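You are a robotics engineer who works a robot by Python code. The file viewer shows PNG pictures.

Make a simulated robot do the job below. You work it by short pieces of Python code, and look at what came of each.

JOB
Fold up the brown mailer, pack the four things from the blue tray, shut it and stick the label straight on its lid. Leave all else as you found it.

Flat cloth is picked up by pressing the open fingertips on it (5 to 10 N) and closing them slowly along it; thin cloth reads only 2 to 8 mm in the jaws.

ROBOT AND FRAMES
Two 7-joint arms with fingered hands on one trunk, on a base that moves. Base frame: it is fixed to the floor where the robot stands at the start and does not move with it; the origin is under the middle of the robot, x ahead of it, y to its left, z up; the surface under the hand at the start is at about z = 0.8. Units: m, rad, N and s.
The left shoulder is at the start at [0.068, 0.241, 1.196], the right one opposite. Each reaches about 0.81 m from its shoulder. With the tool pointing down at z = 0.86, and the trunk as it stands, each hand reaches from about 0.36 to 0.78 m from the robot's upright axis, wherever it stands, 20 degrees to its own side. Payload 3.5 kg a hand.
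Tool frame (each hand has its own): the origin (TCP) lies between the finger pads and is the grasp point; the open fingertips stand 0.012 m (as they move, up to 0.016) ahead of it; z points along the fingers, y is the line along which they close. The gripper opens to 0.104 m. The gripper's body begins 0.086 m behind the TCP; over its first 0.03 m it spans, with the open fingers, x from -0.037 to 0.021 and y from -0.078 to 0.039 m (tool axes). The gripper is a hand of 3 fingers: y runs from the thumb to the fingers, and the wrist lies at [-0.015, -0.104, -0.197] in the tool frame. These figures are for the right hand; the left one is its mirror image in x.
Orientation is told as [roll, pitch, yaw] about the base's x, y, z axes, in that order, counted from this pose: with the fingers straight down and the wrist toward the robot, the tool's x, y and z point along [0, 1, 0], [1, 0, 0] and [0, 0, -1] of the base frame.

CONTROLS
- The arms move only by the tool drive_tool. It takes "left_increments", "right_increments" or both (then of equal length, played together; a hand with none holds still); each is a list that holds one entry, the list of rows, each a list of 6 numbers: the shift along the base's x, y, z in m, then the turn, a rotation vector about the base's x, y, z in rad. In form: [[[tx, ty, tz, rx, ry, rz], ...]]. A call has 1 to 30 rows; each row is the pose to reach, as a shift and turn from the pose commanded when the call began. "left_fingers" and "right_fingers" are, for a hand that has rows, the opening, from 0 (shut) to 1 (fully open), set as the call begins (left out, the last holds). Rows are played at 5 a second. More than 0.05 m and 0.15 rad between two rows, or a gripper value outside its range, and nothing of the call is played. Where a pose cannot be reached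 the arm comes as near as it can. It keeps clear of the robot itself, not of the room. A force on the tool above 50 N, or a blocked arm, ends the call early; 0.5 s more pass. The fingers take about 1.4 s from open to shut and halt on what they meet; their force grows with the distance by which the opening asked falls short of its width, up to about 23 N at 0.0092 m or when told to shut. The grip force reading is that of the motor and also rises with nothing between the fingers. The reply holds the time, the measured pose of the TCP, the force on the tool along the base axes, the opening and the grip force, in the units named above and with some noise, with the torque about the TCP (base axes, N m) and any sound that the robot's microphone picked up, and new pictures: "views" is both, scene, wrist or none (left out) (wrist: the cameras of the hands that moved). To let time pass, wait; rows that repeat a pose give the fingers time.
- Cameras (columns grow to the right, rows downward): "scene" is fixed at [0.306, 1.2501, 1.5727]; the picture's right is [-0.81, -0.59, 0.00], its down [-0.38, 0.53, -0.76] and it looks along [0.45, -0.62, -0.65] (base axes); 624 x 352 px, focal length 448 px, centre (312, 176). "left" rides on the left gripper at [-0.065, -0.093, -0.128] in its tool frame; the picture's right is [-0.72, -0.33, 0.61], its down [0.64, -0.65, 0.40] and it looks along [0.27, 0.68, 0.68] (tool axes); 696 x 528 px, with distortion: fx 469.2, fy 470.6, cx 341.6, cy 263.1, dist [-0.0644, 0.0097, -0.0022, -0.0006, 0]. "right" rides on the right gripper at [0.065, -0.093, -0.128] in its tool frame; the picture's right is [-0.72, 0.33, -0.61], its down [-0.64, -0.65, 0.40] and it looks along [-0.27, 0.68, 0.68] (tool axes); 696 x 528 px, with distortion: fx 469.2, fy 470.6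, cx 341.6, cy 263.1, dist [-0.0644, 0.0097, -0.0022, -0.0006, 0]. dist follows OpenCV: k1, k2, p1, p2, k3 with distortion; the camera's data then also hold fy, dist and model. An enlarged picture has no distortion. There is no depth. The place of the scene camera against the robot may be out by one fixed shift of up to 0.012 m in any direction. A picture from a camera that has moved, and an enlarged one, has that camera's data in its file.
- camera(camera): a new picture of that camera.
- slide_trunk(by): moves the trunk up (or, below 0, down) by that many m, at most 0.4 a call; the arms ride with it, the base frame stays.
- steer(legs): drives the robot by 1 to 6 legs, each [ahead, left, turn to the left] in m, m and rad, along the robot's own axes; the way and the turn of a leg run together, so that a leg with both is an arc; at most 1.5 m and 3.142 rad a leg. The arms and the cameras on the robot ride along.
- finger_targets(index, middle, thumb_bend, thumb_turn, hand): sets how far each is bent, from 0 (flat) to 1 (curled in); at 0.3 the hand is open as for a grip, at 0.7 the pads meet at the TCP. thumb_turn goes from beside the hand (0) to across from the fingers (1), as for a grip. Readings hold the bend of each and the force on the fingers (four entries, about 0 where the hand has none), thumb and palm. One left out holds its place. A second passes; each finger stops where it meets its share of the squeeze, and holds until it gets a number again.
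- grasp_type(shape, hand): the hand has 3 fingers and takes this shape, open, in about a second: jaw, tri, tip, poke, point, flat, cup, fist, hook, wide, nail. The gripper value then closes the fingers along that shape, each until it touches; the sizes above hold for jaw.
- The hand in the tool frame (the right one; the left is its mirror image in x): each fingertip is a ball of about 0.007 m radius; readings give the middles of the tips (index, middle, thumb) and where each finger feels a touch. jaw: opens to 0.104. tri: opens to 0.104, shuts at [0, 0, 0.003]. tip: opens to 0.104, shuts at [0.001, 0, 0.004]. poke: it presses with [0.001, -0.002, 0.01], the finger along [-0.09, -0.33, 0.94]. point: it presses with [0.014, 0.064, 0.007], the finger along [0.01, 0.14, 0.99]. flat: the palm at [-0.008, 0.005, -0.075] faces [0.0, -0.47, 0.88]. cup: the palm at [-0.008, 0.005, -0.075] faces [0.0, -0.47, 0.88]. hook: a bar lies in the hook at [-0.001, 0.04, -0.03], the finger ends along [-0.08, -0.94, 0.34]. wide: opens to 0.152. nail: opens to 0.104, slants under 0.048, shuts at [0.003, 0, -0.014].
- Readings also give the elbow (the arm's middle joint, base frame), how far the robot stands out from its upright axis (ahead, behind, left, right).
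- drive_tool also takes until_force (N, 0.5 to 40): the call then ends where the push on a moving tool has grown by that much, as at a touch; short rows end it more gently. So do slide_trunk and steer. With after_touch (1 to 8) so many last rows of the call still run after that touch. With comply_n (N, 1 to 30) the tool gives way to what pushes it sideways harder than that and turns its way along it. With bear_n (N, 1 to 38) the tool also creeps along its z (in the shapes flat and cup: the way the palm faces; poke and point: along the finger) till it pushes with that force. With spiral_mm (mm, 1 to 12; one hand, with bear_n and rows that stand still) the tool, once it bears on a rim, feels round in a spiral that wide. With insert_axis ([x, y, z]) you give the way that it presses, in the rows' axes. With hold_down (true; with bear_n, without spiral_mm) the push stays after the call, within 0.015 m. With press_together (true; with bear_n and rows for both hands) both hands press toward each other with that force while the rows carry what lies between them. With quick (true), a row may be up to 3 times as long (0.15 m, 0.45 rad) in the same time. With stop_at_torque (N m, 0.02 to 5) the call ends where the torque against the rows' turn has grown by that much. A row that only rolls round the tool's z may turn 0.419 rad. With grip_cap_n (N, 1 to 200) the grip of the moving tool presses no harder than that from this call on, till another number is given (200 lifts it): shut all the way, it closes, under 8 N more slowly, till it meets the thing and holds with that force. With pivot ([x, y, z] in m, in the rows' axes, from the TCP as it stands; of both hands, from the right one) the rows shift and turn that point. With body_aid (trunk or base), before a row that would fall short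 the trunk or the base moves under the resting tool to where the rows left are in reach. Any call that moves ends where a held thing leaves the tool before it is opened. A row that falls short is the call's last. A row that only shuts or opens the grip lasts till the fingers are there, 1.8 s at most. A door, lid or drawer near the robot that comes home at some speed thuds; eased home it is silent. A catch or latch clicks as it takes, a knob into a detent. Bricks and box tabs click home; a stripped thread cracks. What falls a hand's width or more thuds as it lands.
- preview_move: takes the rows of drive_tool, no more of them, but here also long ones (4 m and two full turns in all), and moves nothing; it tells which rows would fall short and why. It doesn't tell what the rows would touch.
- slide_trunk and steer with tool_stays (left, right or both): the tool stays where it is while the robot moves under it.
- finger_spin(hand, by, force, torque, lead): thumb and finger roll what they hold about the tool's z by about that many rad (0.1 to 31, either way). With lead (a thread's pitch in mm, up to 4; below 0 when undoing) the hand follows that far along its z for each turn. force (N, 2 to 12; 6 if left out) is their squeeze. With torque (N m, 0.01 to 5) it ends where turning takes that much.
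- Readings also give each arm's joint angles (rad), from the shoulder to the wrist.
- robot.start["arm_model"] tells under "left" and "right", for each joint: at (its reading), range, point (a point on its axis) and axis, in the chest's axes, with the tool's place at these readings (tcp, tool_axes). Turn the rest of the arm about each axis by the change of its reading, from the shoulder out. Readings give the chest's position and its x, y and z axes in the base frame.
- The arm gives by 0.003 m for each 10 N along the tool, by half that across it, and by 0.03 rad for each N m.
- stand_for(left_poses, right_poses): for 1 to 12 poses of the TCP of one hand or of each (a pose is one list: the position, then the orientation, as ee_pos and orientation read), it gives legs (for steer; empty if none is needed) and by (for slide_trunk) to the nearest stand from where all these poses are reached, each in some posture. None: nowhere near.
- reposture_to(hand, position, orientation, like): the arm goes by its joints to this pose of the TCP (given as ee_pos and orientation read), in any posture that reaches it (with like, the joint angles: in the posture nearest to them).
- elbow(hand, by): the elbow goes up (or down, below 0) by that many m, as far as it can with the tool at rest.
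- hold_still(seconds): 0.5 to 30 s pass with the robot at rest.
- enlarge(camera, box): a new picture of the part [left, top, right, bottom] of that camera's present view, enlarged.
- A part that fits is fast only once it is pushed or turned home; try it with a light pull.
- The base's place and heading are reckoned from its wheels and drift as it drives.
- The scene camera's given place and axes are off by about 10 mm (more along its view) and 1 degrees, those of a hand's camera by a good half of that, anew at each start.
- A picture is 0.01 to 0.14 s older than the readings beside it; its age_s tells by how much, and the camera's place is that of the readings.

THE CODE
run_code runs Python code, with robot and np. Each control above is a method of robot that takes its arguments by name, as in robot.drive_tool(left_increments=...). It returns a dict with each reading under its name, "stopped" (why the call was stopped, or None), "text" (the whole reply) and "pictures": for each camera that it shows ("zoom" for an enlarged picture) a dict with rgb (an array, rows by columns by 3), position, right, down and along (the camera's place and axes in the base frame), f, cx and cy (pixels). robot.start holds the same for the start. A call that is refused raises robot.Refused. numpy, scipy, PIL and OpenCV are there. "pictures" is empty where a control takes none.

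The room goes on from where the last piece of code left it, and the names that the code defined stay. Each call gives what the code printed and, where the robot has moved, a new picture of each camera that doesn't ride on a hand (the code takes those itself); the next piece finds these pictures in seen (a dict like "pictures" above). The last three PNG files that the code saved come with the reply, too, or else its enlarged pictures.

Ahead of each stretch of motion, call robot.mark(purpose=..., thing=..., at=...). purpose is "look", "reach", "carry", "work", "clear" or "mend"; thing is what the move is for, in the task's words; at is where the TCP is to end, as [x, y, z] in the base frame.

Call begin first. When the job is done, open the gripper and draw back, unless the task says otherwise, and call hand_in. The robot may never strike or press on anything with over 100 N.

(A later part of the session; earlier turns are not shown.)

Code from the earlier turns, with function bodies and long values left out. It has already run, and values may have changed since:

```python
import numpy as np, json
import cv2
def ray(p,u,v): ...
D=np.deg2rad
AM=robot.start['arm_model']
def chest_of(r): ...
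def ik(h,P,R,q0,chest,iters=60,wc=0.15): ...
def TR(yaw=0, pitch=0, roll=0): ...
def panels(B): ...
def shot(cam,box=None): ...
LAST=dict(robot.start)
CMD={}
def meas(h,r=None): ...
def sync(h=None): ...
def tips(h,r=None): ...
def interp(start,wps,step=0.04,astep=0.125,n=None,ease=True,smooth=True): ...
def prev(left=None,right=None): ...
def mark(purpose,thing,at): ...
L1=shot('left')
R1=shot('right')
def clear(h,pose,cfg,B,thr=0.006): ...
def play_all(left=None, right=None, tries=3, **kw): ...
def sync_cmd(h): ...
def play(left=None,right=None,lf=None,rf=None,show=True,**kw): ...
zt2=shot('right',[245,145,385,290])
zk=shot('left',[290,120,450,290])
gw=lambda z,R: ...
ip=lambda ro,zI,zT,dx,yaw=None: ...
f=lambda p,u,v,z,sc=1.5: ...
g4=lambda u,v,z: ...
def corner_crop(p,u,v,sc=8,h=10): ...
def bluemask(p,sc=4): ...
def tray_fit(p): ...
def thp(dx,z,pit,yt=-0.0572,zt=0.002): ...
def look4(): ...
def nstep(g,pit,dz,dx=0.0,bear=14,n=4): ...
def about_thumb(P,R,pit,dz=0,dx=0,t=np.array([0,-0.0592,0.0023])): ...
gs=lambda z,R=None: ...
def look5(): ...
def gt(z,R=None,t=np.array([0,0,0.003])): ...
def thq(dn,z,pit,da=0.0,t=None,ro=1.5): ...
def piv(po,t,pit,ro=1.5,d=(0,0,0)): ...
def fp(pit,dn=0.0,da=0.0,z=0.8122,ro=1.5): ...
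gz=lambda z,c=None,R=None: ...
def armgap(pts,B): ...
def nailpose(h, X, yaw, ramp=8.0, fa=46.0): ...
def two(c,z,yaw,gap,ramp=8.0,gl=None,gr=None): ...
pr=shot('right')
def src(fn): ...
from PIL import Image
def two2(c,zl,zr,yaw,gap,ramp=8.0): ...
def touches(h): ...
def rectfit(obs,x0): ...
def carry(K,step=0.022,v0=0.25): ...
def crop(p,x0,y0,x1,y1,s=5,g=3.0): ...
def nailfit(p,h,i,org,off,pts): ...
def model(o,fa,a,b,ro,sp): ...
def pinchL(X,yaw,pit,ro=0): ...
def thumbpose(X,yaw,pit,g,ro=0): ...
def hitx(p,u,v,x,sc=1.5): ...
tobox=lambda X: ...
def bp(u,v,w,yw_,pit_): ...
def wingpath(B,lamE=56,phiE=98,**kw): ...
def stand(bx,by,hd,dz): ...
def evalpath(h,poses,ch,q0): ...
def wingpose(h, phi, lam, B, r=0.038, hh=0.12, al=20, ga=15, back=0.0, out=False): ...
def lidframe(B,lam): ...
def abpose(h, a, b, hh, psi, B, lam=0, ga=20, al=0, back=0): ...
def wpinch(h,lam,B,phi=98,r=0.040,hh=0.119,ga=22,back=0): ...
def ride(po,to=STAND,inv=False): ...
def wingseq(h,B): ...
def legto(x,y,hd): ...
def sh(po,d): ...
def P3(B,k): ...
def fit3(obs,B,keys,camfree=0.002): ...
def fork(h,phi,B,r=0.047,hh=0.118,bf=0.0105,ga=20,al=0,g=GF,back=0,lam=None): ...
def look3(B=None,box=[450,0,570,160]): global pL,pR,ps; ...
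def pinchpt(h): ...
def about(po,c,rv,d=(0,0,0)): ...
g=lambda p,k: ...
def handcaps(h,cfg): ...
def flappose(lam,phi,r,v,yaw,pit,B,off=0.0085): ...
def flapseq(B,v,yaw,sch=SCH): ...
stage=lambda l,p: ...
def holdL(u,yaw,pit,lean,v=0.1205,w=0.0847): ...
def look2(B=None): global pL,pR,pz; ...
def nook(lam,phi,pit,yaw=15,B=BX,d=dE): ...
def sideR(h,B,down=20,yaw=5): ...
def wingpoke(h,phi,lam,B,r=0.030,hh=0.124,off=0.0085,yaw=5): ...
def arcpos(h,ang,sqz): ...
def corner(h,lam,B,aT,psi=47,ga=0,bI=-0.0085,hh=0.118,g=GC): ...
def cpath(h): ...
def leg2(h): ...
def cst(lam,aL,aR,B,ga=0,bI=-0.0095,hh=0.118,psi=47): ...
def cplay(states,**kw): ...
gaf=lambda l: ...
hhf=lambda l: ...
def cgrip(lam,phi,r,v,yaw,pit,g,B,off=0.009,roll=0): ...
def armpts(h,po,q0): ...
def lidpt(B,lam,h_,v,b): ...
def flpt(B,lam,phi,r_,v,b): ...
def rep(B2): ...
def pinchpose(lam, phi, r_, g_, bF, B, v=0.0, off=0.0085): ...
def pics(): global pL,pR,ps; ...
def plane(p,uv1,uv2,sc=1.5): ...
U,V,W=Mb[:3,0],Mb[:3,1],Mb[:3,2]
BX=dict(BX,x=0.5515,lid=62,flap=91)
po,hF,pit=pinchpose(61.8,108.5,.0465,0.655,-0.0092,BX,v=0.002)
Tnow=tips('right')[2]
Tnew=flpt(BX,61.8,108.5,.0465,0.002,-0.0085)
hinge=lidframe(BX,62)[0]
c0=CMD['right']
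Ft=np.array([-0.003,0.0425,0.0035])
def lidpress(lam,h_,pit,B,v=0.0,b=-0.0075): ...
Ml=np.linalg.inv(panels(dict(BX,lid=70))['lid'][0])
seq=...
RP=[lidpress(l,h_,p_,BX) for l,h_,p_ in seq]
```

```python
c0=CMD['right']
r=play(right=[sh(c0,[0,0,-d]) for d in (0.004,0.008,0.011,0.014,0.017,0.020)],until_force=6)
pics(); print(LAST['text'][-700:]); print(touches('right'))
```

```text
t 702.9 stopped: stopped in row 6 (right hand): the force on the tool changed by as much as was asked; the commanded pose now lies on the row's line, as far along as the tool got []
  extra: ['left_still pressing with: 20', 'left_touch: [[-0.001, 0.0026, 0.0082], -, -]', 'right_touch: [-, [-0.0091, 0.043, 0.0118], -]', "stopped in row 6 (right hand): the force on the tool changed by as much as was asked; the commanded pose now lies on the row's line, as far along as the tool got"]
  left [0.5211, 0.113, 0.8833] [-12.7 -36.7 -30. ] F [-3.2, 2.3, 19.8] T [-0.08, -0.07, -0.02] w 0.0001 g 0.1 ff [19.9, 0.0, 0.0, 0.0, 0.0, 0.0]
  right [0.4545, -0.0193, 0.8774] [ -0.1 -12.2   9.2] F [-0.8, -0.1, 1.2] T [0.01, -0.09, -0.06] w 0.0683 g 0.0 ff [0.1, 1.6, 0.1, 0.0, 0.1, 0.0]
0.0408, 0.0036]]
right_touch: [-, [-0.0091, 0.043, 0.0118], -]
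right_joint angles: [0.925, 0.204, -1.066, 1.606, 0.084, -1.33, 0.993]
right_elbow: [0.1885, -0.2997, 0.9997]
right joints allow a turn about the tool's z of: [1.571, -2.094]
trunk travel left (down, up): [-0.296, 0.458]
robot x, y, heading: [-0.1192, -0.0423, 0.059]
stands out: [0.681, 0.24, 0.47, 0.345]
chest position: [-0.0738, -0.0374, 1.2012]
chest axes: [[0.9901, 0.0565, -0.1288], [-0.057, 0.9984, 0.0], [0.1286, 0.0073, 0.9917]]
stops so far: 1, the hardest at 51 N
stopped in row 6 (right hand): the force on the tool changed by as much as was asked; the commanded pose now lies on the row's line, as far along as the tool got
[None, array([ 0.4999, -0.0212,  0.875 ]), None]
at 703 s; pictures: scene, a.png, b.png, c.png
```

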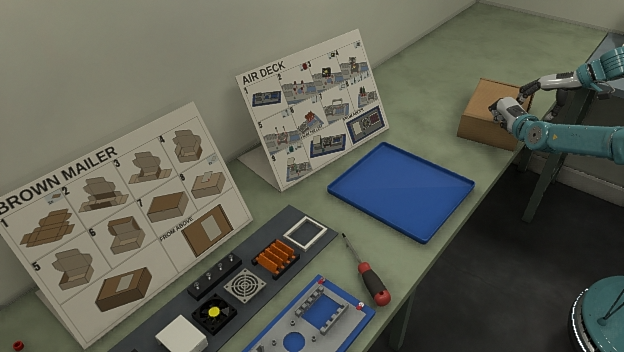

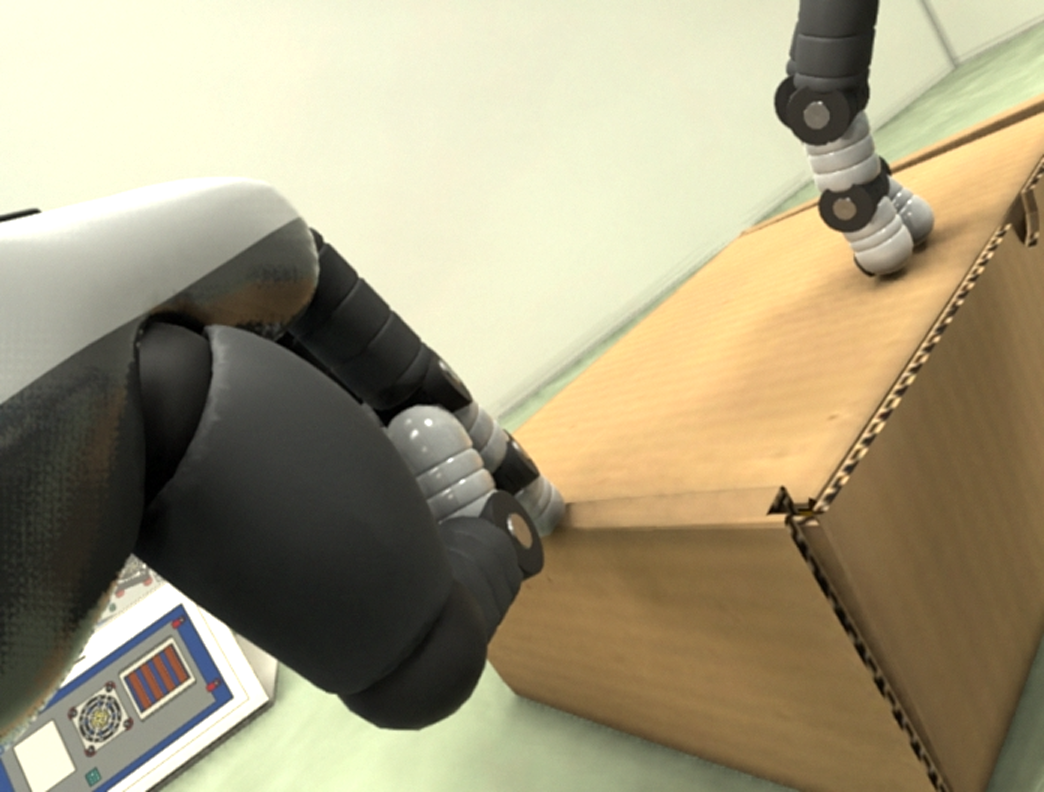

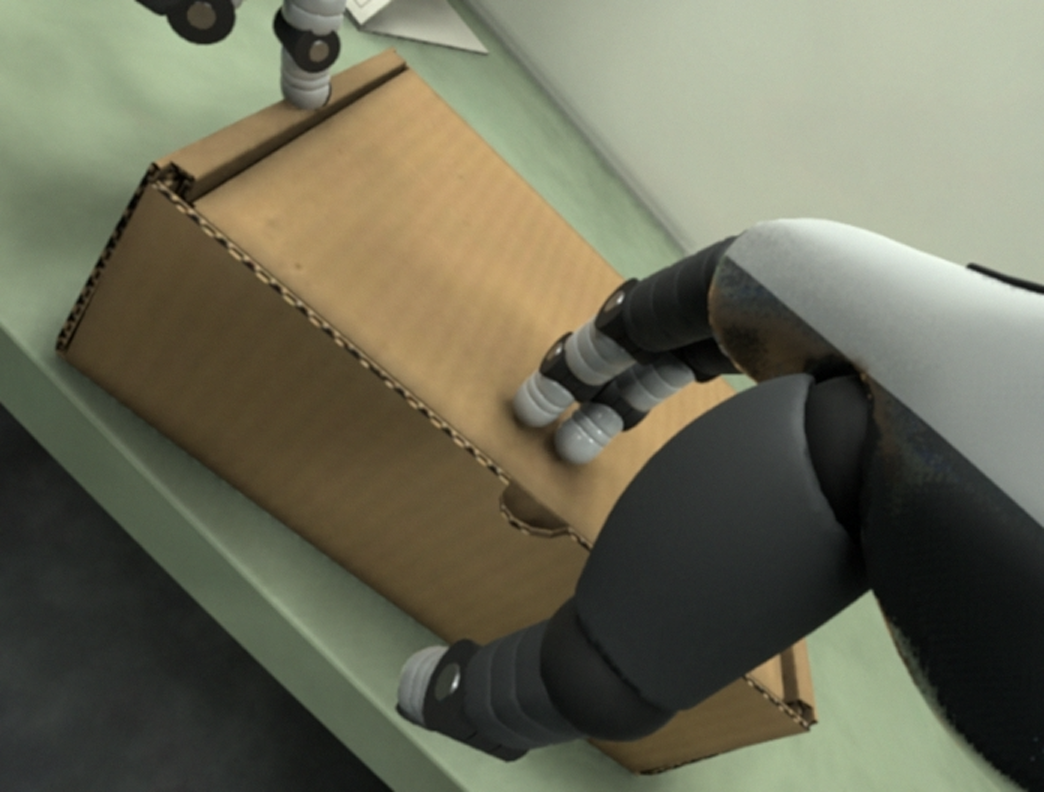

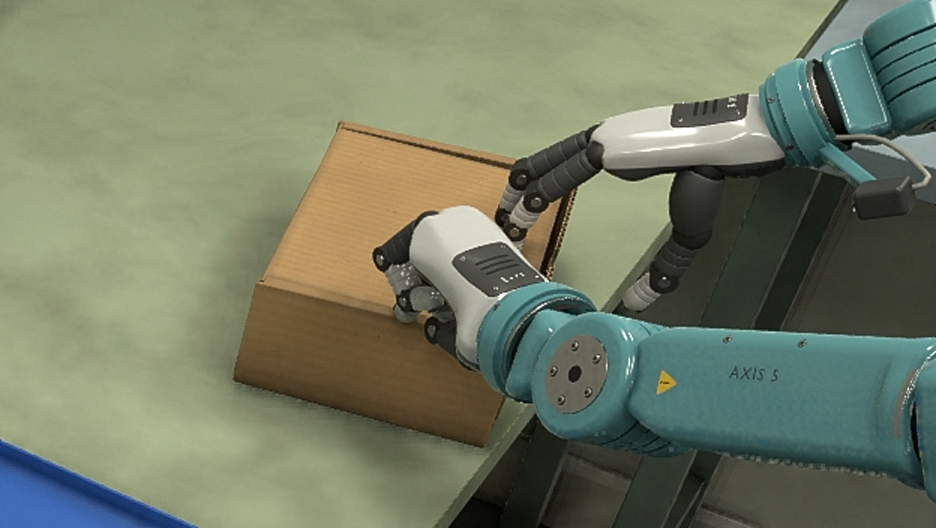

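```python
sync('right'); sync_cmd('left')
cl=CMD['left']; ml=meas('left'); cr=CMD['right']
LP=[(cl[0]+[0,0,0.012],cl[1]),(ml[0]+[0,0,0.008],cl[1]),(ml[0]+[0,0.002,0.02],cl[1]),(ml[0]+[0,0.005,0.03],cl[1]),(ml[0]+[0,0.008,0.04],cl[1])]
RP=[sh(cr,[0,0,d]) for d in (0.003,0.008,0.016,0.026,0.035)]
mark('clear','brown mailer',RP[-1][0])
r=play_all(left=LP,right=RP)
pics(); print(touches('right'))
```

```text
t 704.4 stopped: None []
  left [0.5207, 0.1215, 0.9225] [-12.1 -35.4 -30.1] F [0.2, 0.4, 0.0] T [0.02, -0.06, 0.01] w 0.0001 g 0.0 ff [0.1, 0.0, 0.0, 0.0, 0.1, 0.0]
  right [0.454, -0.0189, 0.9109] [  0.1 -12.    9.2] F [0.0, 0.2, -0.3] T [-0.01, 0.01, 0.0] w 0.07 g 0.0 ff [0.0, 0.1, 0.0, 0.0, 0.0, 0.1]
None
at 704 s; pictures: scene, a.png, b.png, c.png
```

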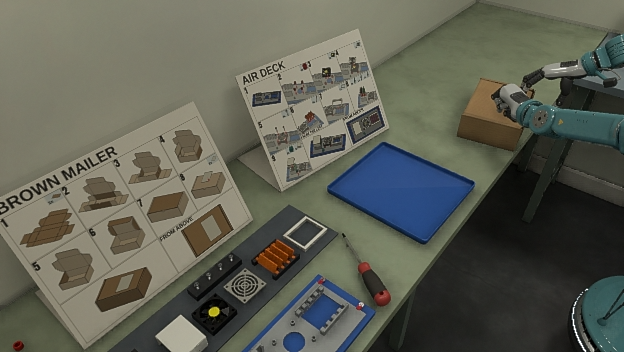

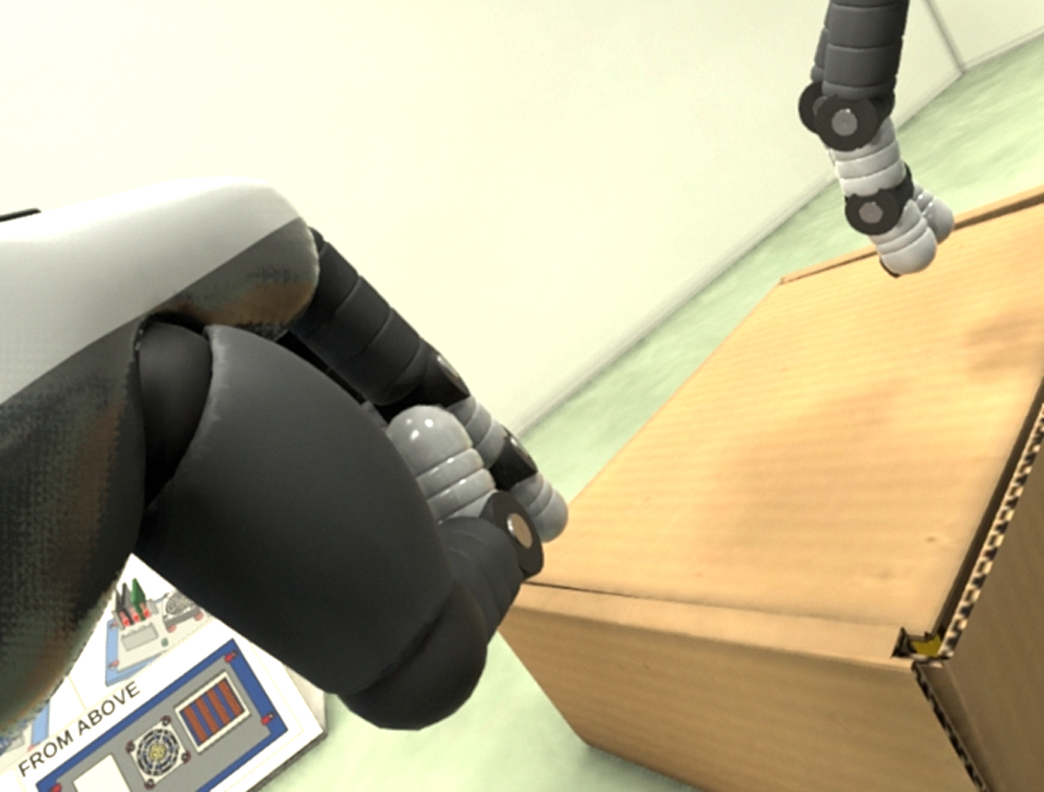

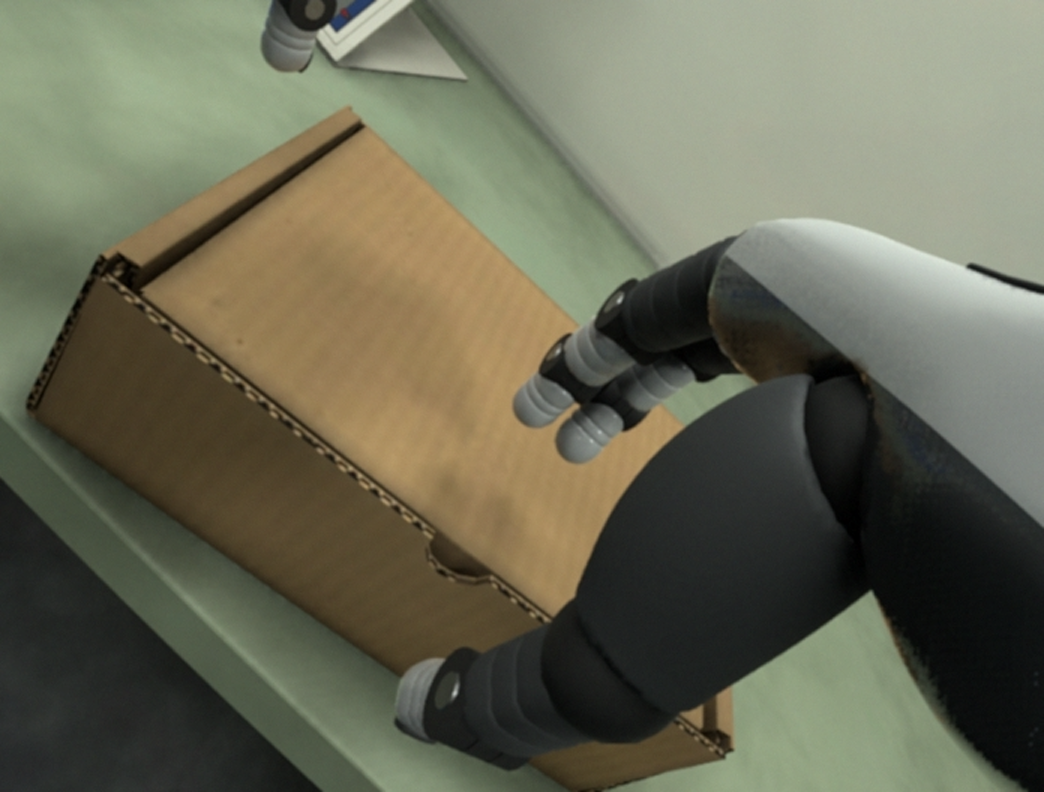

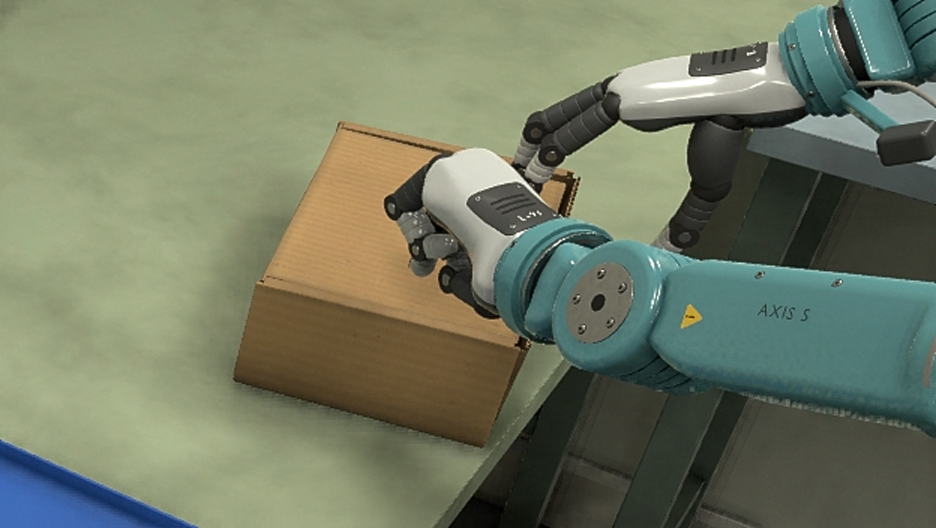

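```python
BX=dict(BX,lid=91,flap=90,wL=90,wR=90)
def ispic(x): return isinstance(x,dict) and 'rgb' in x and 'position' in x
found={}
for k,v_ in list(globals().items()):
    if ispic(v_): found[k]=v_
    elif isinstance(v_,dict) and k not in('found','__builtins__'):
        for k2,v2 in v_.items():
            if ispic(v2): found[f'{k}[{k2}]']=v2
            elif isinstance(v2,dict) and k2=='pictures':
                for k3,v3 in v2.items():
                    if ispic(v3): found[f'{k}.pictures[{k3}]']=v3
    elif isinstance(v_,(list,tuple)):
        for i,v2 in enumerate(v_[:50]):
            if ispic(v2): found[f'{k}[{i}]']=v2
for k,p in found.items(): print(k,p['rgb'].shape,np.round(p['position'],2),np.round(p['along'],2),round(p['f']))
import os; print(os.listdir('/tmp'))
```

```text
seen[scene] (352, 624, 3) [0.31 1.25 1.57] [ 0.45 -0.62 -0.65] 448
z1 (524, 696, 3) [0.32 0.39 0.81] [ 0.96 -0.07  0.25] 1342
z2 (352, 624, 3) [0.3  1.25 1.57] [ 0.46 -0.61 -0.65] 2253
z3 (524, 696, 3) [0.34 0.26 0.97] [ 0.64  0.17 -0.75] 1128
zb (524, 696, 3) [0.3  0.04 1.11] [ 0.89 -0.02 -0.46] 3212
zt2 (524, 696, 3) [ 0.38 -0.35  1.15] [ 0.35  0.84 -0.41] 1692
zr2 (524, 696, 3) [ 0.41 -0.18  1.11] [ 0.68 -0.27 -0.68] 1195
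TL0[0] (524, 696, 3) [0.33 0.05 1.07] [ 0.68  0.27 -0.68] 1301
TL0[1] (524, 696, 3) [0.33 0.05 1.07] [ 0.68  0.27 -0.68] 1359
TL0[2] (524, 696, 3) [0.33 0.05 1.07] [ 0.68  0.27 -0.68] 1250
TL0[3] (524, 696, 3) [0.33 0.05 1.07] [ 0.68  0.27 -0.68] 1315
TR0[0] (524, 696, 3) [ 0.41 -0.18  1.11] [ 0.68 -0.27 -0.68] 1090
TR0[1] (524, 696, 3) [ 0.41 -0.18  1.11] [ 0.68 -0.27 -0.68] 1127
TR0[2] (524, 696, 3) [ 0.41 -0.18  1.11] [ 0.68 -0.27 -0.68] 1121
TR0[3] (524, 696, 3) [ 0.41 -0.18  1.11] [ 0.68 -0.27 -0.68] 1158
TS0[0] (352, 624, 3) [0.31 1.25 1.57] [ 0.45 -0.62 -0.65] 2673
TS0[1] (352, 624, 3) [0.31 1.25 1.57] [ 0.45 -0.62 -0.65] 2868
TS0[2] (352, 624, 3) [0.31 1.25 1.57] [ 0.45 -0.62 -0.65] 2673
TS0[3] (352, 624, 3) [0.31 1.25 1.57] [ 0.45 -0.62 -0.65] 2868
zh (352, 624, 3) [0.31 1.25 1.57] [ 0.45 -0.62 -0.65] 1972
zh2 (352, 624, 3) [0.3  1.25 1.57] [ 0.46 -0.61 -0.65] 2688
za (524, 696, 3) [0.35 0.13 0.98] [ 0.89 -0.11 -0.45] 2717
zb_ (352, 624, 3) [0.31 1.25 1.57] [ 0.45 -0.62 -0.65] 2688
R1 (528, 696, 3) [ 0.48 -0.21  1.12] [ 0.68 -0.27 -0.68] 469
L1 (528, 696, 3) [0.4  0.02 1.06] [ 0.68  0.27 -0.68] 469
L2 (528, 696, 3) [0.34 0.   0.94] [ 0.74 -0.15 -0.66] 469
P0[scene] (352, 624, 3) [0.31 1.25 1.57] [ 0.45 -0.62 -0.65] 448
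P0[right] (528, 696, 3) [ 0.41 -0.18  1.11] [ 0.68 -0.27 -0.68] 469
P0[left] (528, 696, 3) [0.33 0.05 1.07] [ 0.68  0.27 -0.68] 469
TS1[0] (352, 624, 3) [0.31 1.25 1.57] [ 0.45 -0.62 -0.65] 2673
TS1[1] (352, 624, 3) [0.31 1.25 1.57] [ 0.45 -0.62 -0.65] 2868
TS1[2] (352, 624, 3) [0.31 1.25 1.57] [ 0.45 -0.62 -0.65] 2673
TS1[3] (352, 624, 3) [0.31 1.25 1.57] [ 0.45 -0.62 -0.65] 2868
pS (352, 624, 3) [0.3  1.25 1.57] [ 0.46 -0.61 -0.65] 7169
pR (528, 696, 3) [0.32 0.04 1.02] [ 0.83 -0.15 -0.53] 469
pL (528, 696, 3) [0.37 0.17 0.98] [ 0.9  -0.39 -0.19] 469
ps (352, 624, 3) [0.3  1.25 1.57] [ 0.46 -0.61 -0.65] 1314
pS2 (352, 624, 3) [0.3  1.25 1.57] [ 0.46 -0.61 -0.65] 1577
pw (524, 696, 3) [ 0.53 -0.44  0.92] [ 0.25  0.8  -0.55] 1145
zz (352, 624, 3) [0.3  1.25 1.57] [ 0.46 -0.61 -0.65] 626
pL0 (528, 696, 3) [0.43 0.18 0.96] [ 0.33 -0.65 -0.68] 469
pr (528, 696, 3) [ 0.47 -0.15  1.16] [-0.19  0.95 -0.23] 469
z4 (524, 696, 3) [0.48 0.2  0.95] [ 0.16 -0.71 -0.68] 1744
z5 (524, 696, 3) [0.39 0.03 1.02] [ 0.37  0.53 -0.77] 3553
zc (352, 624, 3) [0.3  1.25 1.57] [ 0.46 -0.61 -0.65] 4263
zd (524, 696, 3) [0.24 0.16 0.9 ] [ 0.8  -0.59  0.12] 3237
zk (524, 696, 3) [0.58 0.41 0.96] [ 0.67  0.32 -0.66] 1439
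zs (352, 624, 3) [0.3  1.25 1.57] [ 0.46 -0.61 -0.65] 448
zf (352, 624, 3) [0.3  1.25 1.57] [ 0.46 -0.61 -0.65] 3943
zs_ (352, 624, 3) [0.31 1.24 1.57] [ 0.46 -0.61 -0.65] 2103
zs2 (352, 624, 3) [0.3  1.25 1.57] [ 0.46 -0.61 -0.65] 2868
zl2 (524, 696, 3) [0.67 0.53 0.94] [ 0.23 -0.69 -0.69] 2731
pC (524, 696, 3) [0.62 0.29 0.94] [ 0.57  0.5  -0.65] 2952
zn (352, 624, 3) [0.3  1.25 1.57] [ 0.46 -0.61 -0.65] 1972
ps2 (352, 624, 3) [0.3  1.25 1.57] [ 0.46 -0.61 -0.65] 448
zo (352, 624, 3) [0.31 1.24 1.57] [ 0.46 -0.61 -0.65] 2868
s0 (352, 624, 3) [0.31 1.25 1.57] [ 0.45 -0.62 -0.65] 448
ps3 (352, 624, 3) [0.3  1.25 1.57] [ 0.46 -0.61 -0.65] 448
s0c (352, 624, 3) [0.3  1.25 1.57] [ 0.46 -0.61 -0.65] 448
ps4 (352, 624, 3) [0.3  1.25 1.57] [ 0.46 -0.61 -0.65] 448
ps5 (352, 624, 3) [0.3  1.25 1.57] [ 0.46 -0.61 -0.65] 448
pz (524, 696, 3) [0.36 0.04 1.02] [ 0.87 -0.14 -0.46] 1570
ze (524, 696, 3) [ 0.24 -0.21  0.89] [0.75 0.65 0.12] 3251
['S.png', 'L.png', 'a.png', 'R.png', 'c.png', 'd.png', 'b.png']
at 704 s; pictures: none, as the robot has not moved
```

```python
Image.fromarray(np.clip(pr['rgb']*1.2,0,255).astype('uint8')).resize((1392,1056),Image.LANCZOS).save('/tmp/a.png')
Image.fromarray(np.hstack([R1['rgb'],L1['rgb']])).save('/tmp/b.png')
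Image.fromarray(np.hstack([zt2['rgb'],zk['rgb']])).save('/tmp/c.png')
```

```text
at 704 s; pictures: a.png, b.png, c.png
```

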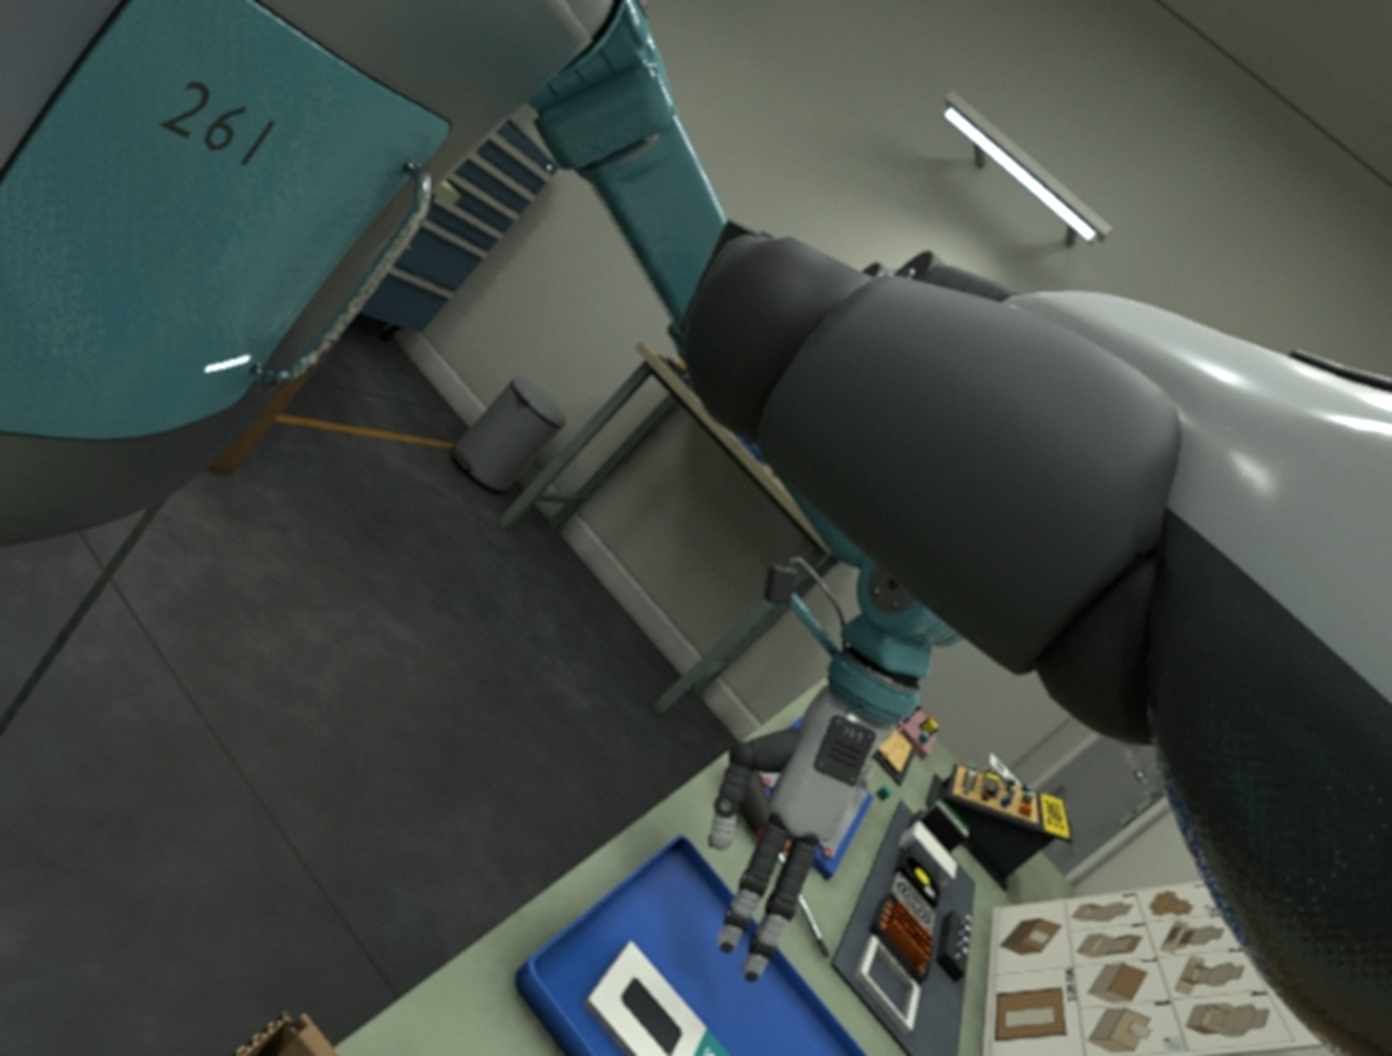

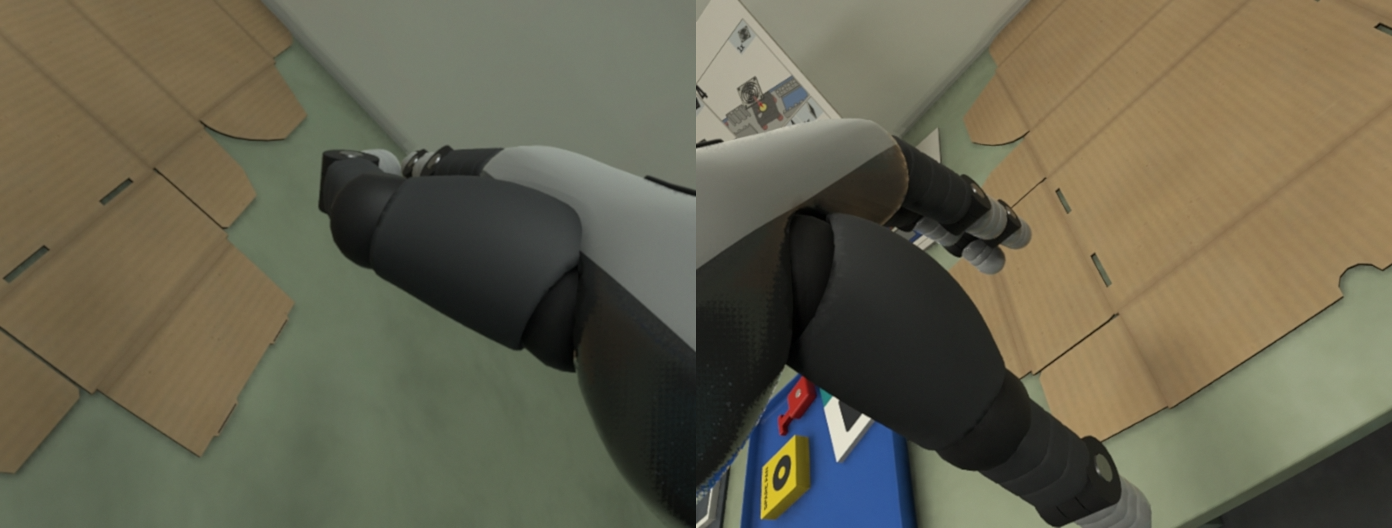

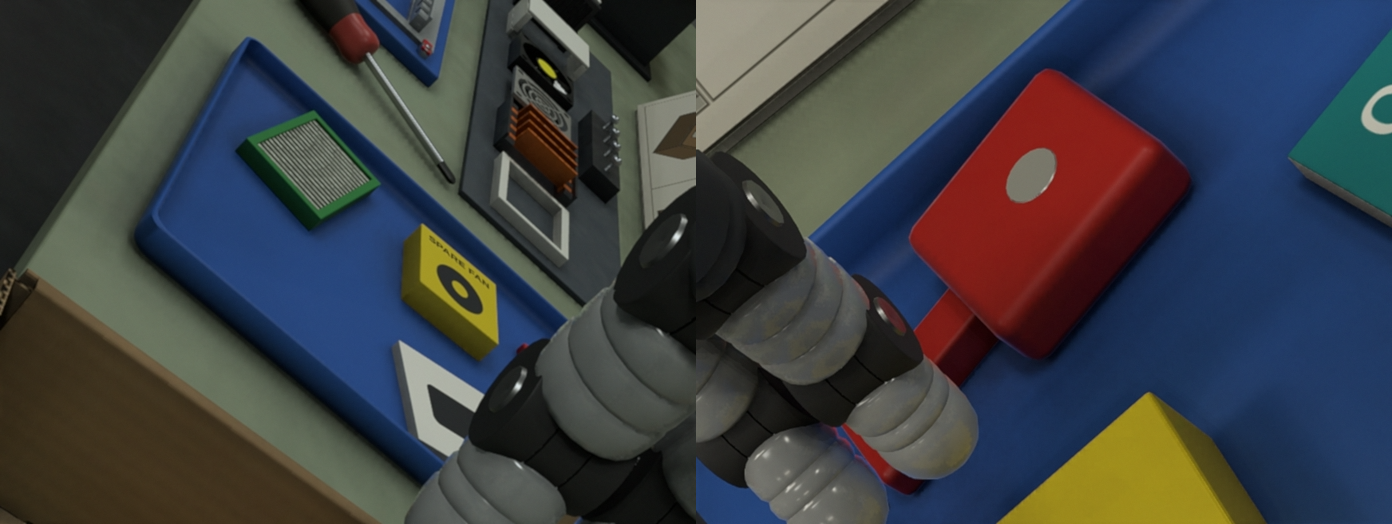

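```python
def hz(p,u,v,z,sc=2):
    d=ray(p,u/sc,v/sc); return (p['position']+d*(z-p['position'][2])/d[2]).round(2)
for nm,u,v,z in [('leg1',505,525,0),('leg1b',555,530,0),('leg2',658,712,0),('bin',480,485,0),('cab',420,335,0),('stand base',1005,885,0.8),('stand base2',940,800,0.8),('pink',925,740,0.8),('bench far corner',830,680,0.8),('bench far back',1070,880,0.8),('white',1000,765,0.9),('orange leg',225,472,0)]:
    print(nm,hz(pr,u,v,z))
p=shot('scene'); print('side table',hz(p,1215,68,0.8),hz(p,1170,170,0.8),hz(p,1245,200,0.8),'corner',hz(p,955,5,0.8))
ch=chest_of(LAST)
for h,cands in (('left',[(0.40,0.50,1.25,70,15),(0.38,0.55,1.3,85,15),(0.33,0.60,1.3,100,20),(0.30,0.62,1.35,100,25)]),('right',[(0.35,-0.55,1.2,-80,15),(0.30,-0.60,1.2,-100,20),(0.22,-0.65,1.2,-115,20),(0.15,-0.68,1.2,-125,20)])):
    for x,y,z,yw,pt in cands:
        po=(np.array([x,y,z]),TR(yw,pt,0)); path=interp(CMD[h],[po]); print(h,(x,y,z,yw,pt),len(path),evalpath(h,path,ch,LAST[h+'_joint angles']))
```

```text
leg1 [-0.57  2.77  0.  ]
leg1b [-0.53  3.12  0.  ]
leg2 [0.27 2.69 0.  ]
bin [-0.77  2.84  0.  ]
cab [-1.72  3.49  0.  ]
stand base [0.91 1.3  0.8 ]
stand base2 [0.77 1.37 0.8 ]
pink [0.72 1.61 0.8 ]
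bench far corner [0.52 1.38 0.8 ]
bench far back [1.1 1.7 0.8]
white [0.8  1.42 0.9 ]
orange leg [-0.78  1.64  0.  ]
side table [ 0.4  -0.96  0.8 ] [ 0.38 -0.43  0.8 ] [ 0.25 -0.4   0.8 ] corner [ 0.98 -1.    0.8 ]
left (0.4, 0.5, 1.25, 70, 15) 17 ('err 0.000 m 0.09 dq 0.50 d 0.36-0.48', array([ 1.32,  0.79, -1.56,  1.46,  1.15, -0.  ,  0.37]), array([ 2.18,  0.95, -1.55,  1.41,  0.81, -1.91,  1.27]))
left (0.38, 0.55, 1.3, 85, 15) 20 ('err 0.000 m 0.07 dq 0.51 d 0.36-0.53', array([ 1.33,  0.79, -1.57,  1.45,  1.15,  0.01,  0.37]), array([ 2.38,  0.82, -1.82,  1.05,  0.86, -1.91,  1.26]))
left (0.33, 0.6, 1.3, 100, 20) 22 ('err 0.002 m 0.00 dq 0.53 d 0.33-0.53', array([ 1.3 ,  0.79, -1.54,  1.46,  1.15,  0.  ,  0.35]), array([ 2.46,  0.86, -2.01,  1.04,  0.82, -1.98,  1.37]))
left (0.3, 0.62, 1.35, 100, 25) 22 ('err 0.009 m 0.00 dq 0.53 d 0.32-0.53', array([ 1.29,  0.79, -1.52,  1.47,  1.15, -0.01,  0.34]), array([ 2.53,  0.89, -1.96,  1.04,  0.65, -1.99,  1.22]))
right (0.35, -0.55, 1.2, -80, 15) 18 ('err 0.012 m 0.00 dq 0.20 d 0.32-0.40', array([ 1.  ,  0.26, -1.06,  1.74,  0.15, -1.48,  1.03]), array([ 2.63,  1.18, -2.17,  1.81,  1.02, -2.01,  1.69]))
right (0.3, -0.6, 1.2, -100, 20) 19 ('err 0.047 m 0.00 dq 0.28 d 0.31-0.41', array([ 1.  ,  0.25, -1.06,  1.74,  0.14, -1.49,  1.03]), array([ 2.88,  1.12, -2.57,  1.76,  1.09, -2.01,  1.91]))
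right (0.22, -0.65, 1.2, -115, 20) 21 ('err 0.161 m 0.00 dq 0.37 d 0.28-0.41', array([ 0.99,  0.25, -1.06,  1.75,  0.14, -1.5 ,  1.04]), array([ 2.97,  1.35, -2.49,  1.79,  0.86, -2.01,  1.82]))
right (0.15, -0.68, 1.2, -125, 20) 22 ('err 0.286 m 0.00 dq 0.43 d 0.25-0.39', array([ 0.99,  0.25, -1.06,  1.75,  0.13, -1.5 ,  1.04]), array([ 2.76,  1.51, -2.04,  1.91,  0.5 , -2.01,  1.56]))
at 704 s; pictures: none, as the robot has not moved
```

```python
MASK={'right':np.array([(330,265),(400,180),(490,140),(560,135),(696,175),(696,528),(262,528),(255,440),(360,390)],np.float32),
      'left':np.array([(0,130),(170,105),(225,150),(390,330),(370,390),(325,445),(285,500),(200,470),(90,385),(0,510)],np.float32)}
CAMT={'left':(np.array([-0.065,-0.093,-0.128]),np.array([[-0.72,-0.33,0.61],[0.64,-0.65,0.40],[0.27,0.68,0.68]])),'right':(np.array([0.065,-0.093,-0.128]),np.array([[-0.72,0.33,-0.61],[-0.64,-0.65,0.40],[-0.27,0.68,0.68]]))}
def vis(h,po,X):
    c=po[0]+po[1]@CAMT[h][0]; A=CAMT[h][1]@po[1].T; Q=(X-c)@A.T; uv=Q[:,:2]/np.maximum(Q[:,2:],1e-3)*460+[341.6,263.1]
    ok=(Q[:,2]>0)&(uv[:,0]>8)&(uv[:,0]<688)&(uv[:,1]>8)&(uv[:,1]<520)
    return np.array([o and cv2.pointPolygonTest(MASK[h],(float(a),float(b)),False)<0 for o,(a,b) in zip(ok,uv)]),c
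TG={'left':np.array([(x,y,z) for x in (0.55,0.7,0.85,1.0) for y in (1.05,1.25,1.45,1.65) for z in (0.8,0.92)]+[(x,2.9,0.85) for x in (-0.5,-0.25,0,0.25)]),
    'right':np.array([(x,y,0.8) for x in (0.35,0.1,-0.15,-0.4,-0.65,-0.9) for y in (-0.5,-0.72,-0.95)])}
rng=np.random.default_rng(0); best={}
for h in ('left','right'):
    s_=1 if h=='left' else -1; out=[]
    for i in range(6000):
        P=np.array([rng.uniform(0.2,0.6),s_*rng.uniform(0.15,0.7),rng.uniform(1.05,1.45)]); yw=s_*rng.uniform(0,130); pt=rng.uniform(-10,70); rl=rng.uniform(-60,60)
        po=(P,TR(yw,pt,rl)); v_,c=vis(h,po,TG[h])
        if v_.mean()<(0.85 if h=='left' else 0.6) or c[2]<1.25: continue
        q,e,m,pts=ik(h,P,po[1],LAST[h+'_joint angles'],ch,iters=60)
        if e>0.002 or m<0.15: continue
        out.append((v_.mean()-0.04*np.linalg.norm(q-np.array(LAST[h+'_joint angles'])),v_.mean(),P.round(2),round(yw),round(pt),round(rl),c.round(2),q.round(2)))
    out.sort(key=lambda a:-a[0]); best[h]=out
    for o in out[:6]: print(h,o)
```

```text
left (np.float64(0.8826457968281223), np.float64(1.0), array([0.38, 0.66, 1.19]), 100, 11, -45, array([0.35, 0.54, 1.31]), array([ 0.9 ,  1.07,  0.  ,  1.56,  0.21, -1.52,  1.54]))
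left (np.float64(0.8553667440730801), np.float64(0.9444444444444444), array([0.41, 0.52, 1.28]), 29, 15, 47, array([0.39, 0.35, 1.3 ]), array([ 2.07,  0.89, -1.45,  1.41,  0.48, -1.83,  0.34]))
left (np.float64(0.8514772849798271), np.float64(1.0), array([0.47, 0.46, 1.3 ]), 116, 4, -42, array([0.48, 0.35, 1.43]), array([ 1.63,  0.06,  0.15,  1.13, -1.06, -1.81,  1.37]))
left (np.float64(0.8511219587781023), np.float64(0.9444444444444444), array([0.48, 0.53, 1.3 ]), 44, 20, 45, array([0.5 , 0.36, 1.31]), array([ 2.03,  0.34, -1.37,  0.37,  0.19, -1.54,  0.35]))
left (np.float64(0.8484670685191104), np.float64(0.9444444444444444), array([0.47, 0.39, 1.39]), 29, 11, 44, array([0.45, 0.22, 1.42]), array([ 2.28,  0.21, -1.53,  0.51,  0.6 , -1.74,  0.15]))
left (np.float64(0.8477195099944357), np.float64(0.9444444444444444), array([0.3 , 0.6 , 1.39]), 32, 22, 34, array([0.27, 0.43, 1.42]), array([ 2.22,  1.09, -1.12,  1.41,  0.49, -1.84,  0.06]))
at 704 s; pictures: none, as the robot has not moved
```

```python
print(LAST['left_joint angles'],LAST['right_joint angles'],AM['left']['range'])
h='right'; out=[]
for i in range(9000):
    P=np.array([rng.uniform(0.15,0.6),-rng.uniform(0.1,0.75),rng.uniform(0.98,1.45)]); yw=-rng.uniform(30,170); pt=rng.uniform(-10,75); rl=rng.uniform(-70,70)
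    po=(P,TR(yw,pt,rl)); v_,c=vis(h,po,TG[h])
    if v_.mean()<0.4 or c[2]<1.08: continue
    q,e,m,pts=ik(h,P,po[1],LAST[h+'_joint angles'],ch,iters=60)
    if e>0.002 or m<0.1: continue
    out.append((round(v_.mean()-0.03*np.linalg.norm(q-np.array(LAST[h+'_joint angles'])),2),round(v_.mean(),2),P.round(2),round(yw),round(pt),round(rl),c.round(2),q.round(2)))
out.sort(key=lambda a:-a[0]); best[h]=out
for o in out[:8]: print(h,o)
for o in best['left'][:5]:
    po=(o[2],TR(*o[3:6])); path=interp(CMD['left'],[sh(CMD['left'],[-0.01,0.04,0.07]),po]); print(len(path),evalpath('left',path,ch,LAST['left_joint angles']))
```

```text
[1.491, 0.714, -1.857, 1.365, 1.101, 0.169, 0.546] [0.967, 0.201, -1.03, 1.665, 0.129, -1.417, 0.96] [[-1.15192, 2.96706], [-0.40143, 2.56563], [-2.56563, 2.56563], [0.03491, 2.51327], [-2.86234, 2.86234], [-2.00713, 2.00713], [-3.00197, 3.00197]]
right (np.float64(0.63), np.float64(0.72), array([ 0.32, -0.55,  1.29]), -169, -10, 39, array([ 0.38, -0.51,  1.44]), array([ 1.82, -0.13,  0.81,  1.28, -2.14, -1.82,  1.79]))
right (np.float64(0.57), np.float64(0.67), array([ 0.22, -0.54,  1.14]), -123, 28, -42, array([ 0.39, -0.53,  1.14]), array([ 1.29,  0.02,  0.8 ,  1.33, -2.35, -1.89,  0.4 ]))
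right (np.float64(0.53), np.float64(0.61), array([ 0.27, -0.46,  1.17]), -168, -2, 63, array([ 0.34, -0.36,  1.29]), array([ 0.94, -0.24,  0.22,  1.95, -2.01, -1.88,  1.84]))
right (np.float64(0.52), np.float64(0.61), array([ 0.18, -0.51,  1.03]), -145, 22, -19, array([ 0.34, -0.53,  1.09]), array([ 1.18, -0.2 ,  1.04,  1.71, -2.2 , -1.81,  0.84]))
right (np.float64(0.52), np.float64(0.61), array([ 0.26, -0.61,  1.03]), -168, -1, 26, array([ 0.35, -0.59,  1.18]), array([ 1.26, -0.08,  1.02,  1.66, -1.78, -1.66,  1.61]))
right (np.float64(0.52), np.float64(0.61), array([ 0.21, -0.55,  1.2 ]), -138, 27, -19, array([ 0.37, -0.54,  1.25]), array([ 1.47,  0.03,  0.76,  1.44, -2.37, -1.84,  0.55]))
right (np.float64(0.48), np.float64(0.56), array([ 0.31, -0.49,  1.07]), -162, -4, 52, array([ 0.37, -0.4 ,  1.21]), array([ 0.87, -0.25,  0.38,  1.87, -1.73, -1.86,  1.94]))
right (np.float64(0.47), np.float64(0.56), array([ 0.3 , -0.54,  1.12]), -166, 2, 36, array([ 0.39, -0.49,  1.26]), array([ 1.27, -0.21,  0.72,  1.66, -1.94, -1.8 ,  1.68]))
22 ('err 0.000 m 0.45 dq 0.37 d 0.35-0.47', array([ 1.5 ,  0.76, -1.82,  1.41,  0.98,  0.15,  0.66]), array([ 1.04,  1.29, -0.39,  1.57,  0.41, -1.46,  1.79]))
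19 ('err 0.000 m 0.26 dq 0.21 d 0.39-0.48', array([ 1.5 ,  0.76, -1.82,  1.41,  0.98,  0.15,  0.66]), array([ 2.28,  0.88, -1.81,  1.4 ,  0.67, -1.74,  0.48]))
24 ('err 0.000 m 0.01 dq 0.37 d 0.35-0.52', array([ 1.5 ,  0.76, -1.82,  1.41,  0.98,  0.15,  0.66]), array([ 2.15,  0.67, -1.55,  1.14,  0.69, -1.97,  2.25]))
20 ('err 0.000 m 0.34 dq 0.27 d 0.40-0.58', array([ 1.5 ,  0.76, -1.82,  1.41,  0.98,  0.15,  0.66]), array([ 2.11,  0.34, -1.76,  0.37,  0.57, -1.5 ,  0.41]))
18 ('err 0.000 m 0.31 dq 0.26 d 0.41-0.58', array([ 1.5 ,  0.76, -1.82,  1.41,  0.98,  0.15,  0.66]), array([ 2.34,  0.17, -1.83,  0.44,  0.89, -1.66,  0.17]))
at 704 s; pictures: none, as the robot has not moved
```

```python
po=(np.array([0.42,0.50,1.28]),TR(32,15,45)); print(vis('left',po,TG['left'])[0].mean())
path=interp(CMD['left'],[sh(CMD['left'],[-0.01,0.04,0.07]),po],step=0.045,astep=0.14)
print(len(path),evalpath('left',path,ch,LAST['left_joint angles'])); prev(left=path)
mark('look','label',po[0])
r=play(left=path)
pL=shot('left'); Image.fromarray(np.clip(pL['rgb']*1.25,0,255).astype('uint8')).resize((1392,1056),Image.LANCZOS).save('/tmp/a.png'); SV1=pL
```

```text
0.9444444444444444
17 ('err 0.000 m 0.24 dq 0.25 d 0.40-0.49', array([ 1.51,  0.77, -1.82,  1.42,  0.98,  0.15,  0.66]), array([ 2.3 ,  0.8 , -1.86,  1.33,  0.74, -1.76,  0.55]))
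every row is in reach
left fingertips at the last pose, as now bent (base frame): [[0.42, 0.502, 1.276], [0.423, 0.471, 1.317], [0.43, 0.468, 1.303]]
t 708.4 stopped: None []
  left [0.4203, 0.4997, 1.2797] [ 45.  -14.6  33.1] F [0.3, 0.1, 0.0] T [0.0, 0.03, 0.0] w 0.0001 g 0.1 ff [0.0, 0.0, 0.0, 0.1, 0.0, 0.1]
  right [0.4542, -0.0189, 0.9108] [  0.1 -12.    9.2] F [-0.1, -0.2, 0.3] T [0.01, 0.02, -0.02] w 0.0703 g 0.1 ff [0.0, 0.0, 0.0, 0.0, 0.0, 0.0]
at 708 s; pictures: scene, a.png
```

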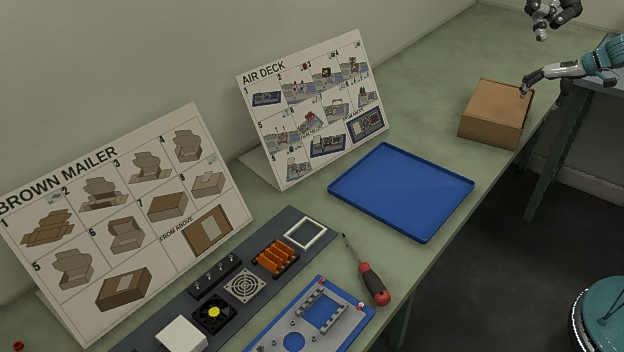

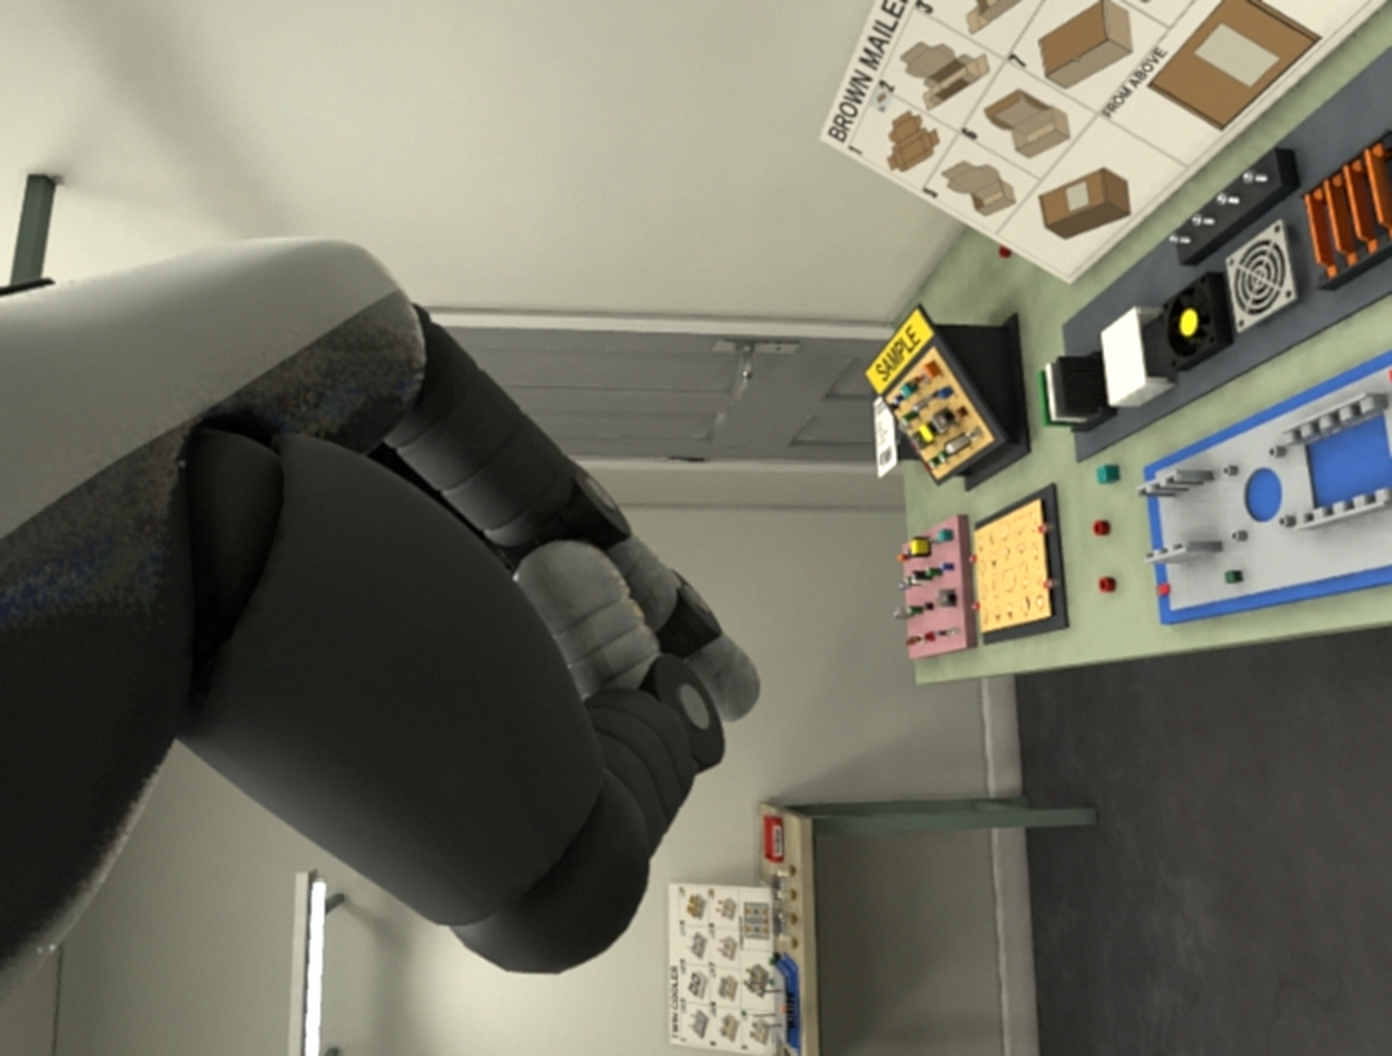

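```python
z=shot('left',[400,170,520,260]); ZL1=z
Image.fromarray(np.rot90(np.clip(z['rgb']*1.2,0,255).astype('uint8'),-1)).resize((1048,1392),Image.LANCZOS).save('/tmp/a.png')
z2_=shot('left',[380,130,600,360]); ZL2=z2_
Image.fromarray(np.rot90(np.clip(z2_['rgb']*1.2,0,255).astype('uint8'),-1)).resize((1048,1392),Image.LANCZOS).save('/tmp/b.png')
for nm,u,v in [('bench front-left corner',918,682),('left end',902,480),('back-left corner',893,325),('stand base',1030,455),('stand base',1020,315),('stand base',965,490),('pink',908,657),('pcb',1068,628)]: print(nm,hz(SV1,u,v,0.8))
```

```text
bench front-left corner [0.52 1.71 0.8 ]
left end [0.84 1.7  0.8 ]
back-left corner [1.1  1.69 0.8 ]
stand base [0.74 1.29 0.8 ]
stand base [0.9  1.27 0.8 ]
stand base [0.75 1.47 0.8 ]
pink [0.56 1.74 0.8 ]
pcb [0.54 1.25 0.8 ]
at 708 s; pictures: a.png, b.png
```

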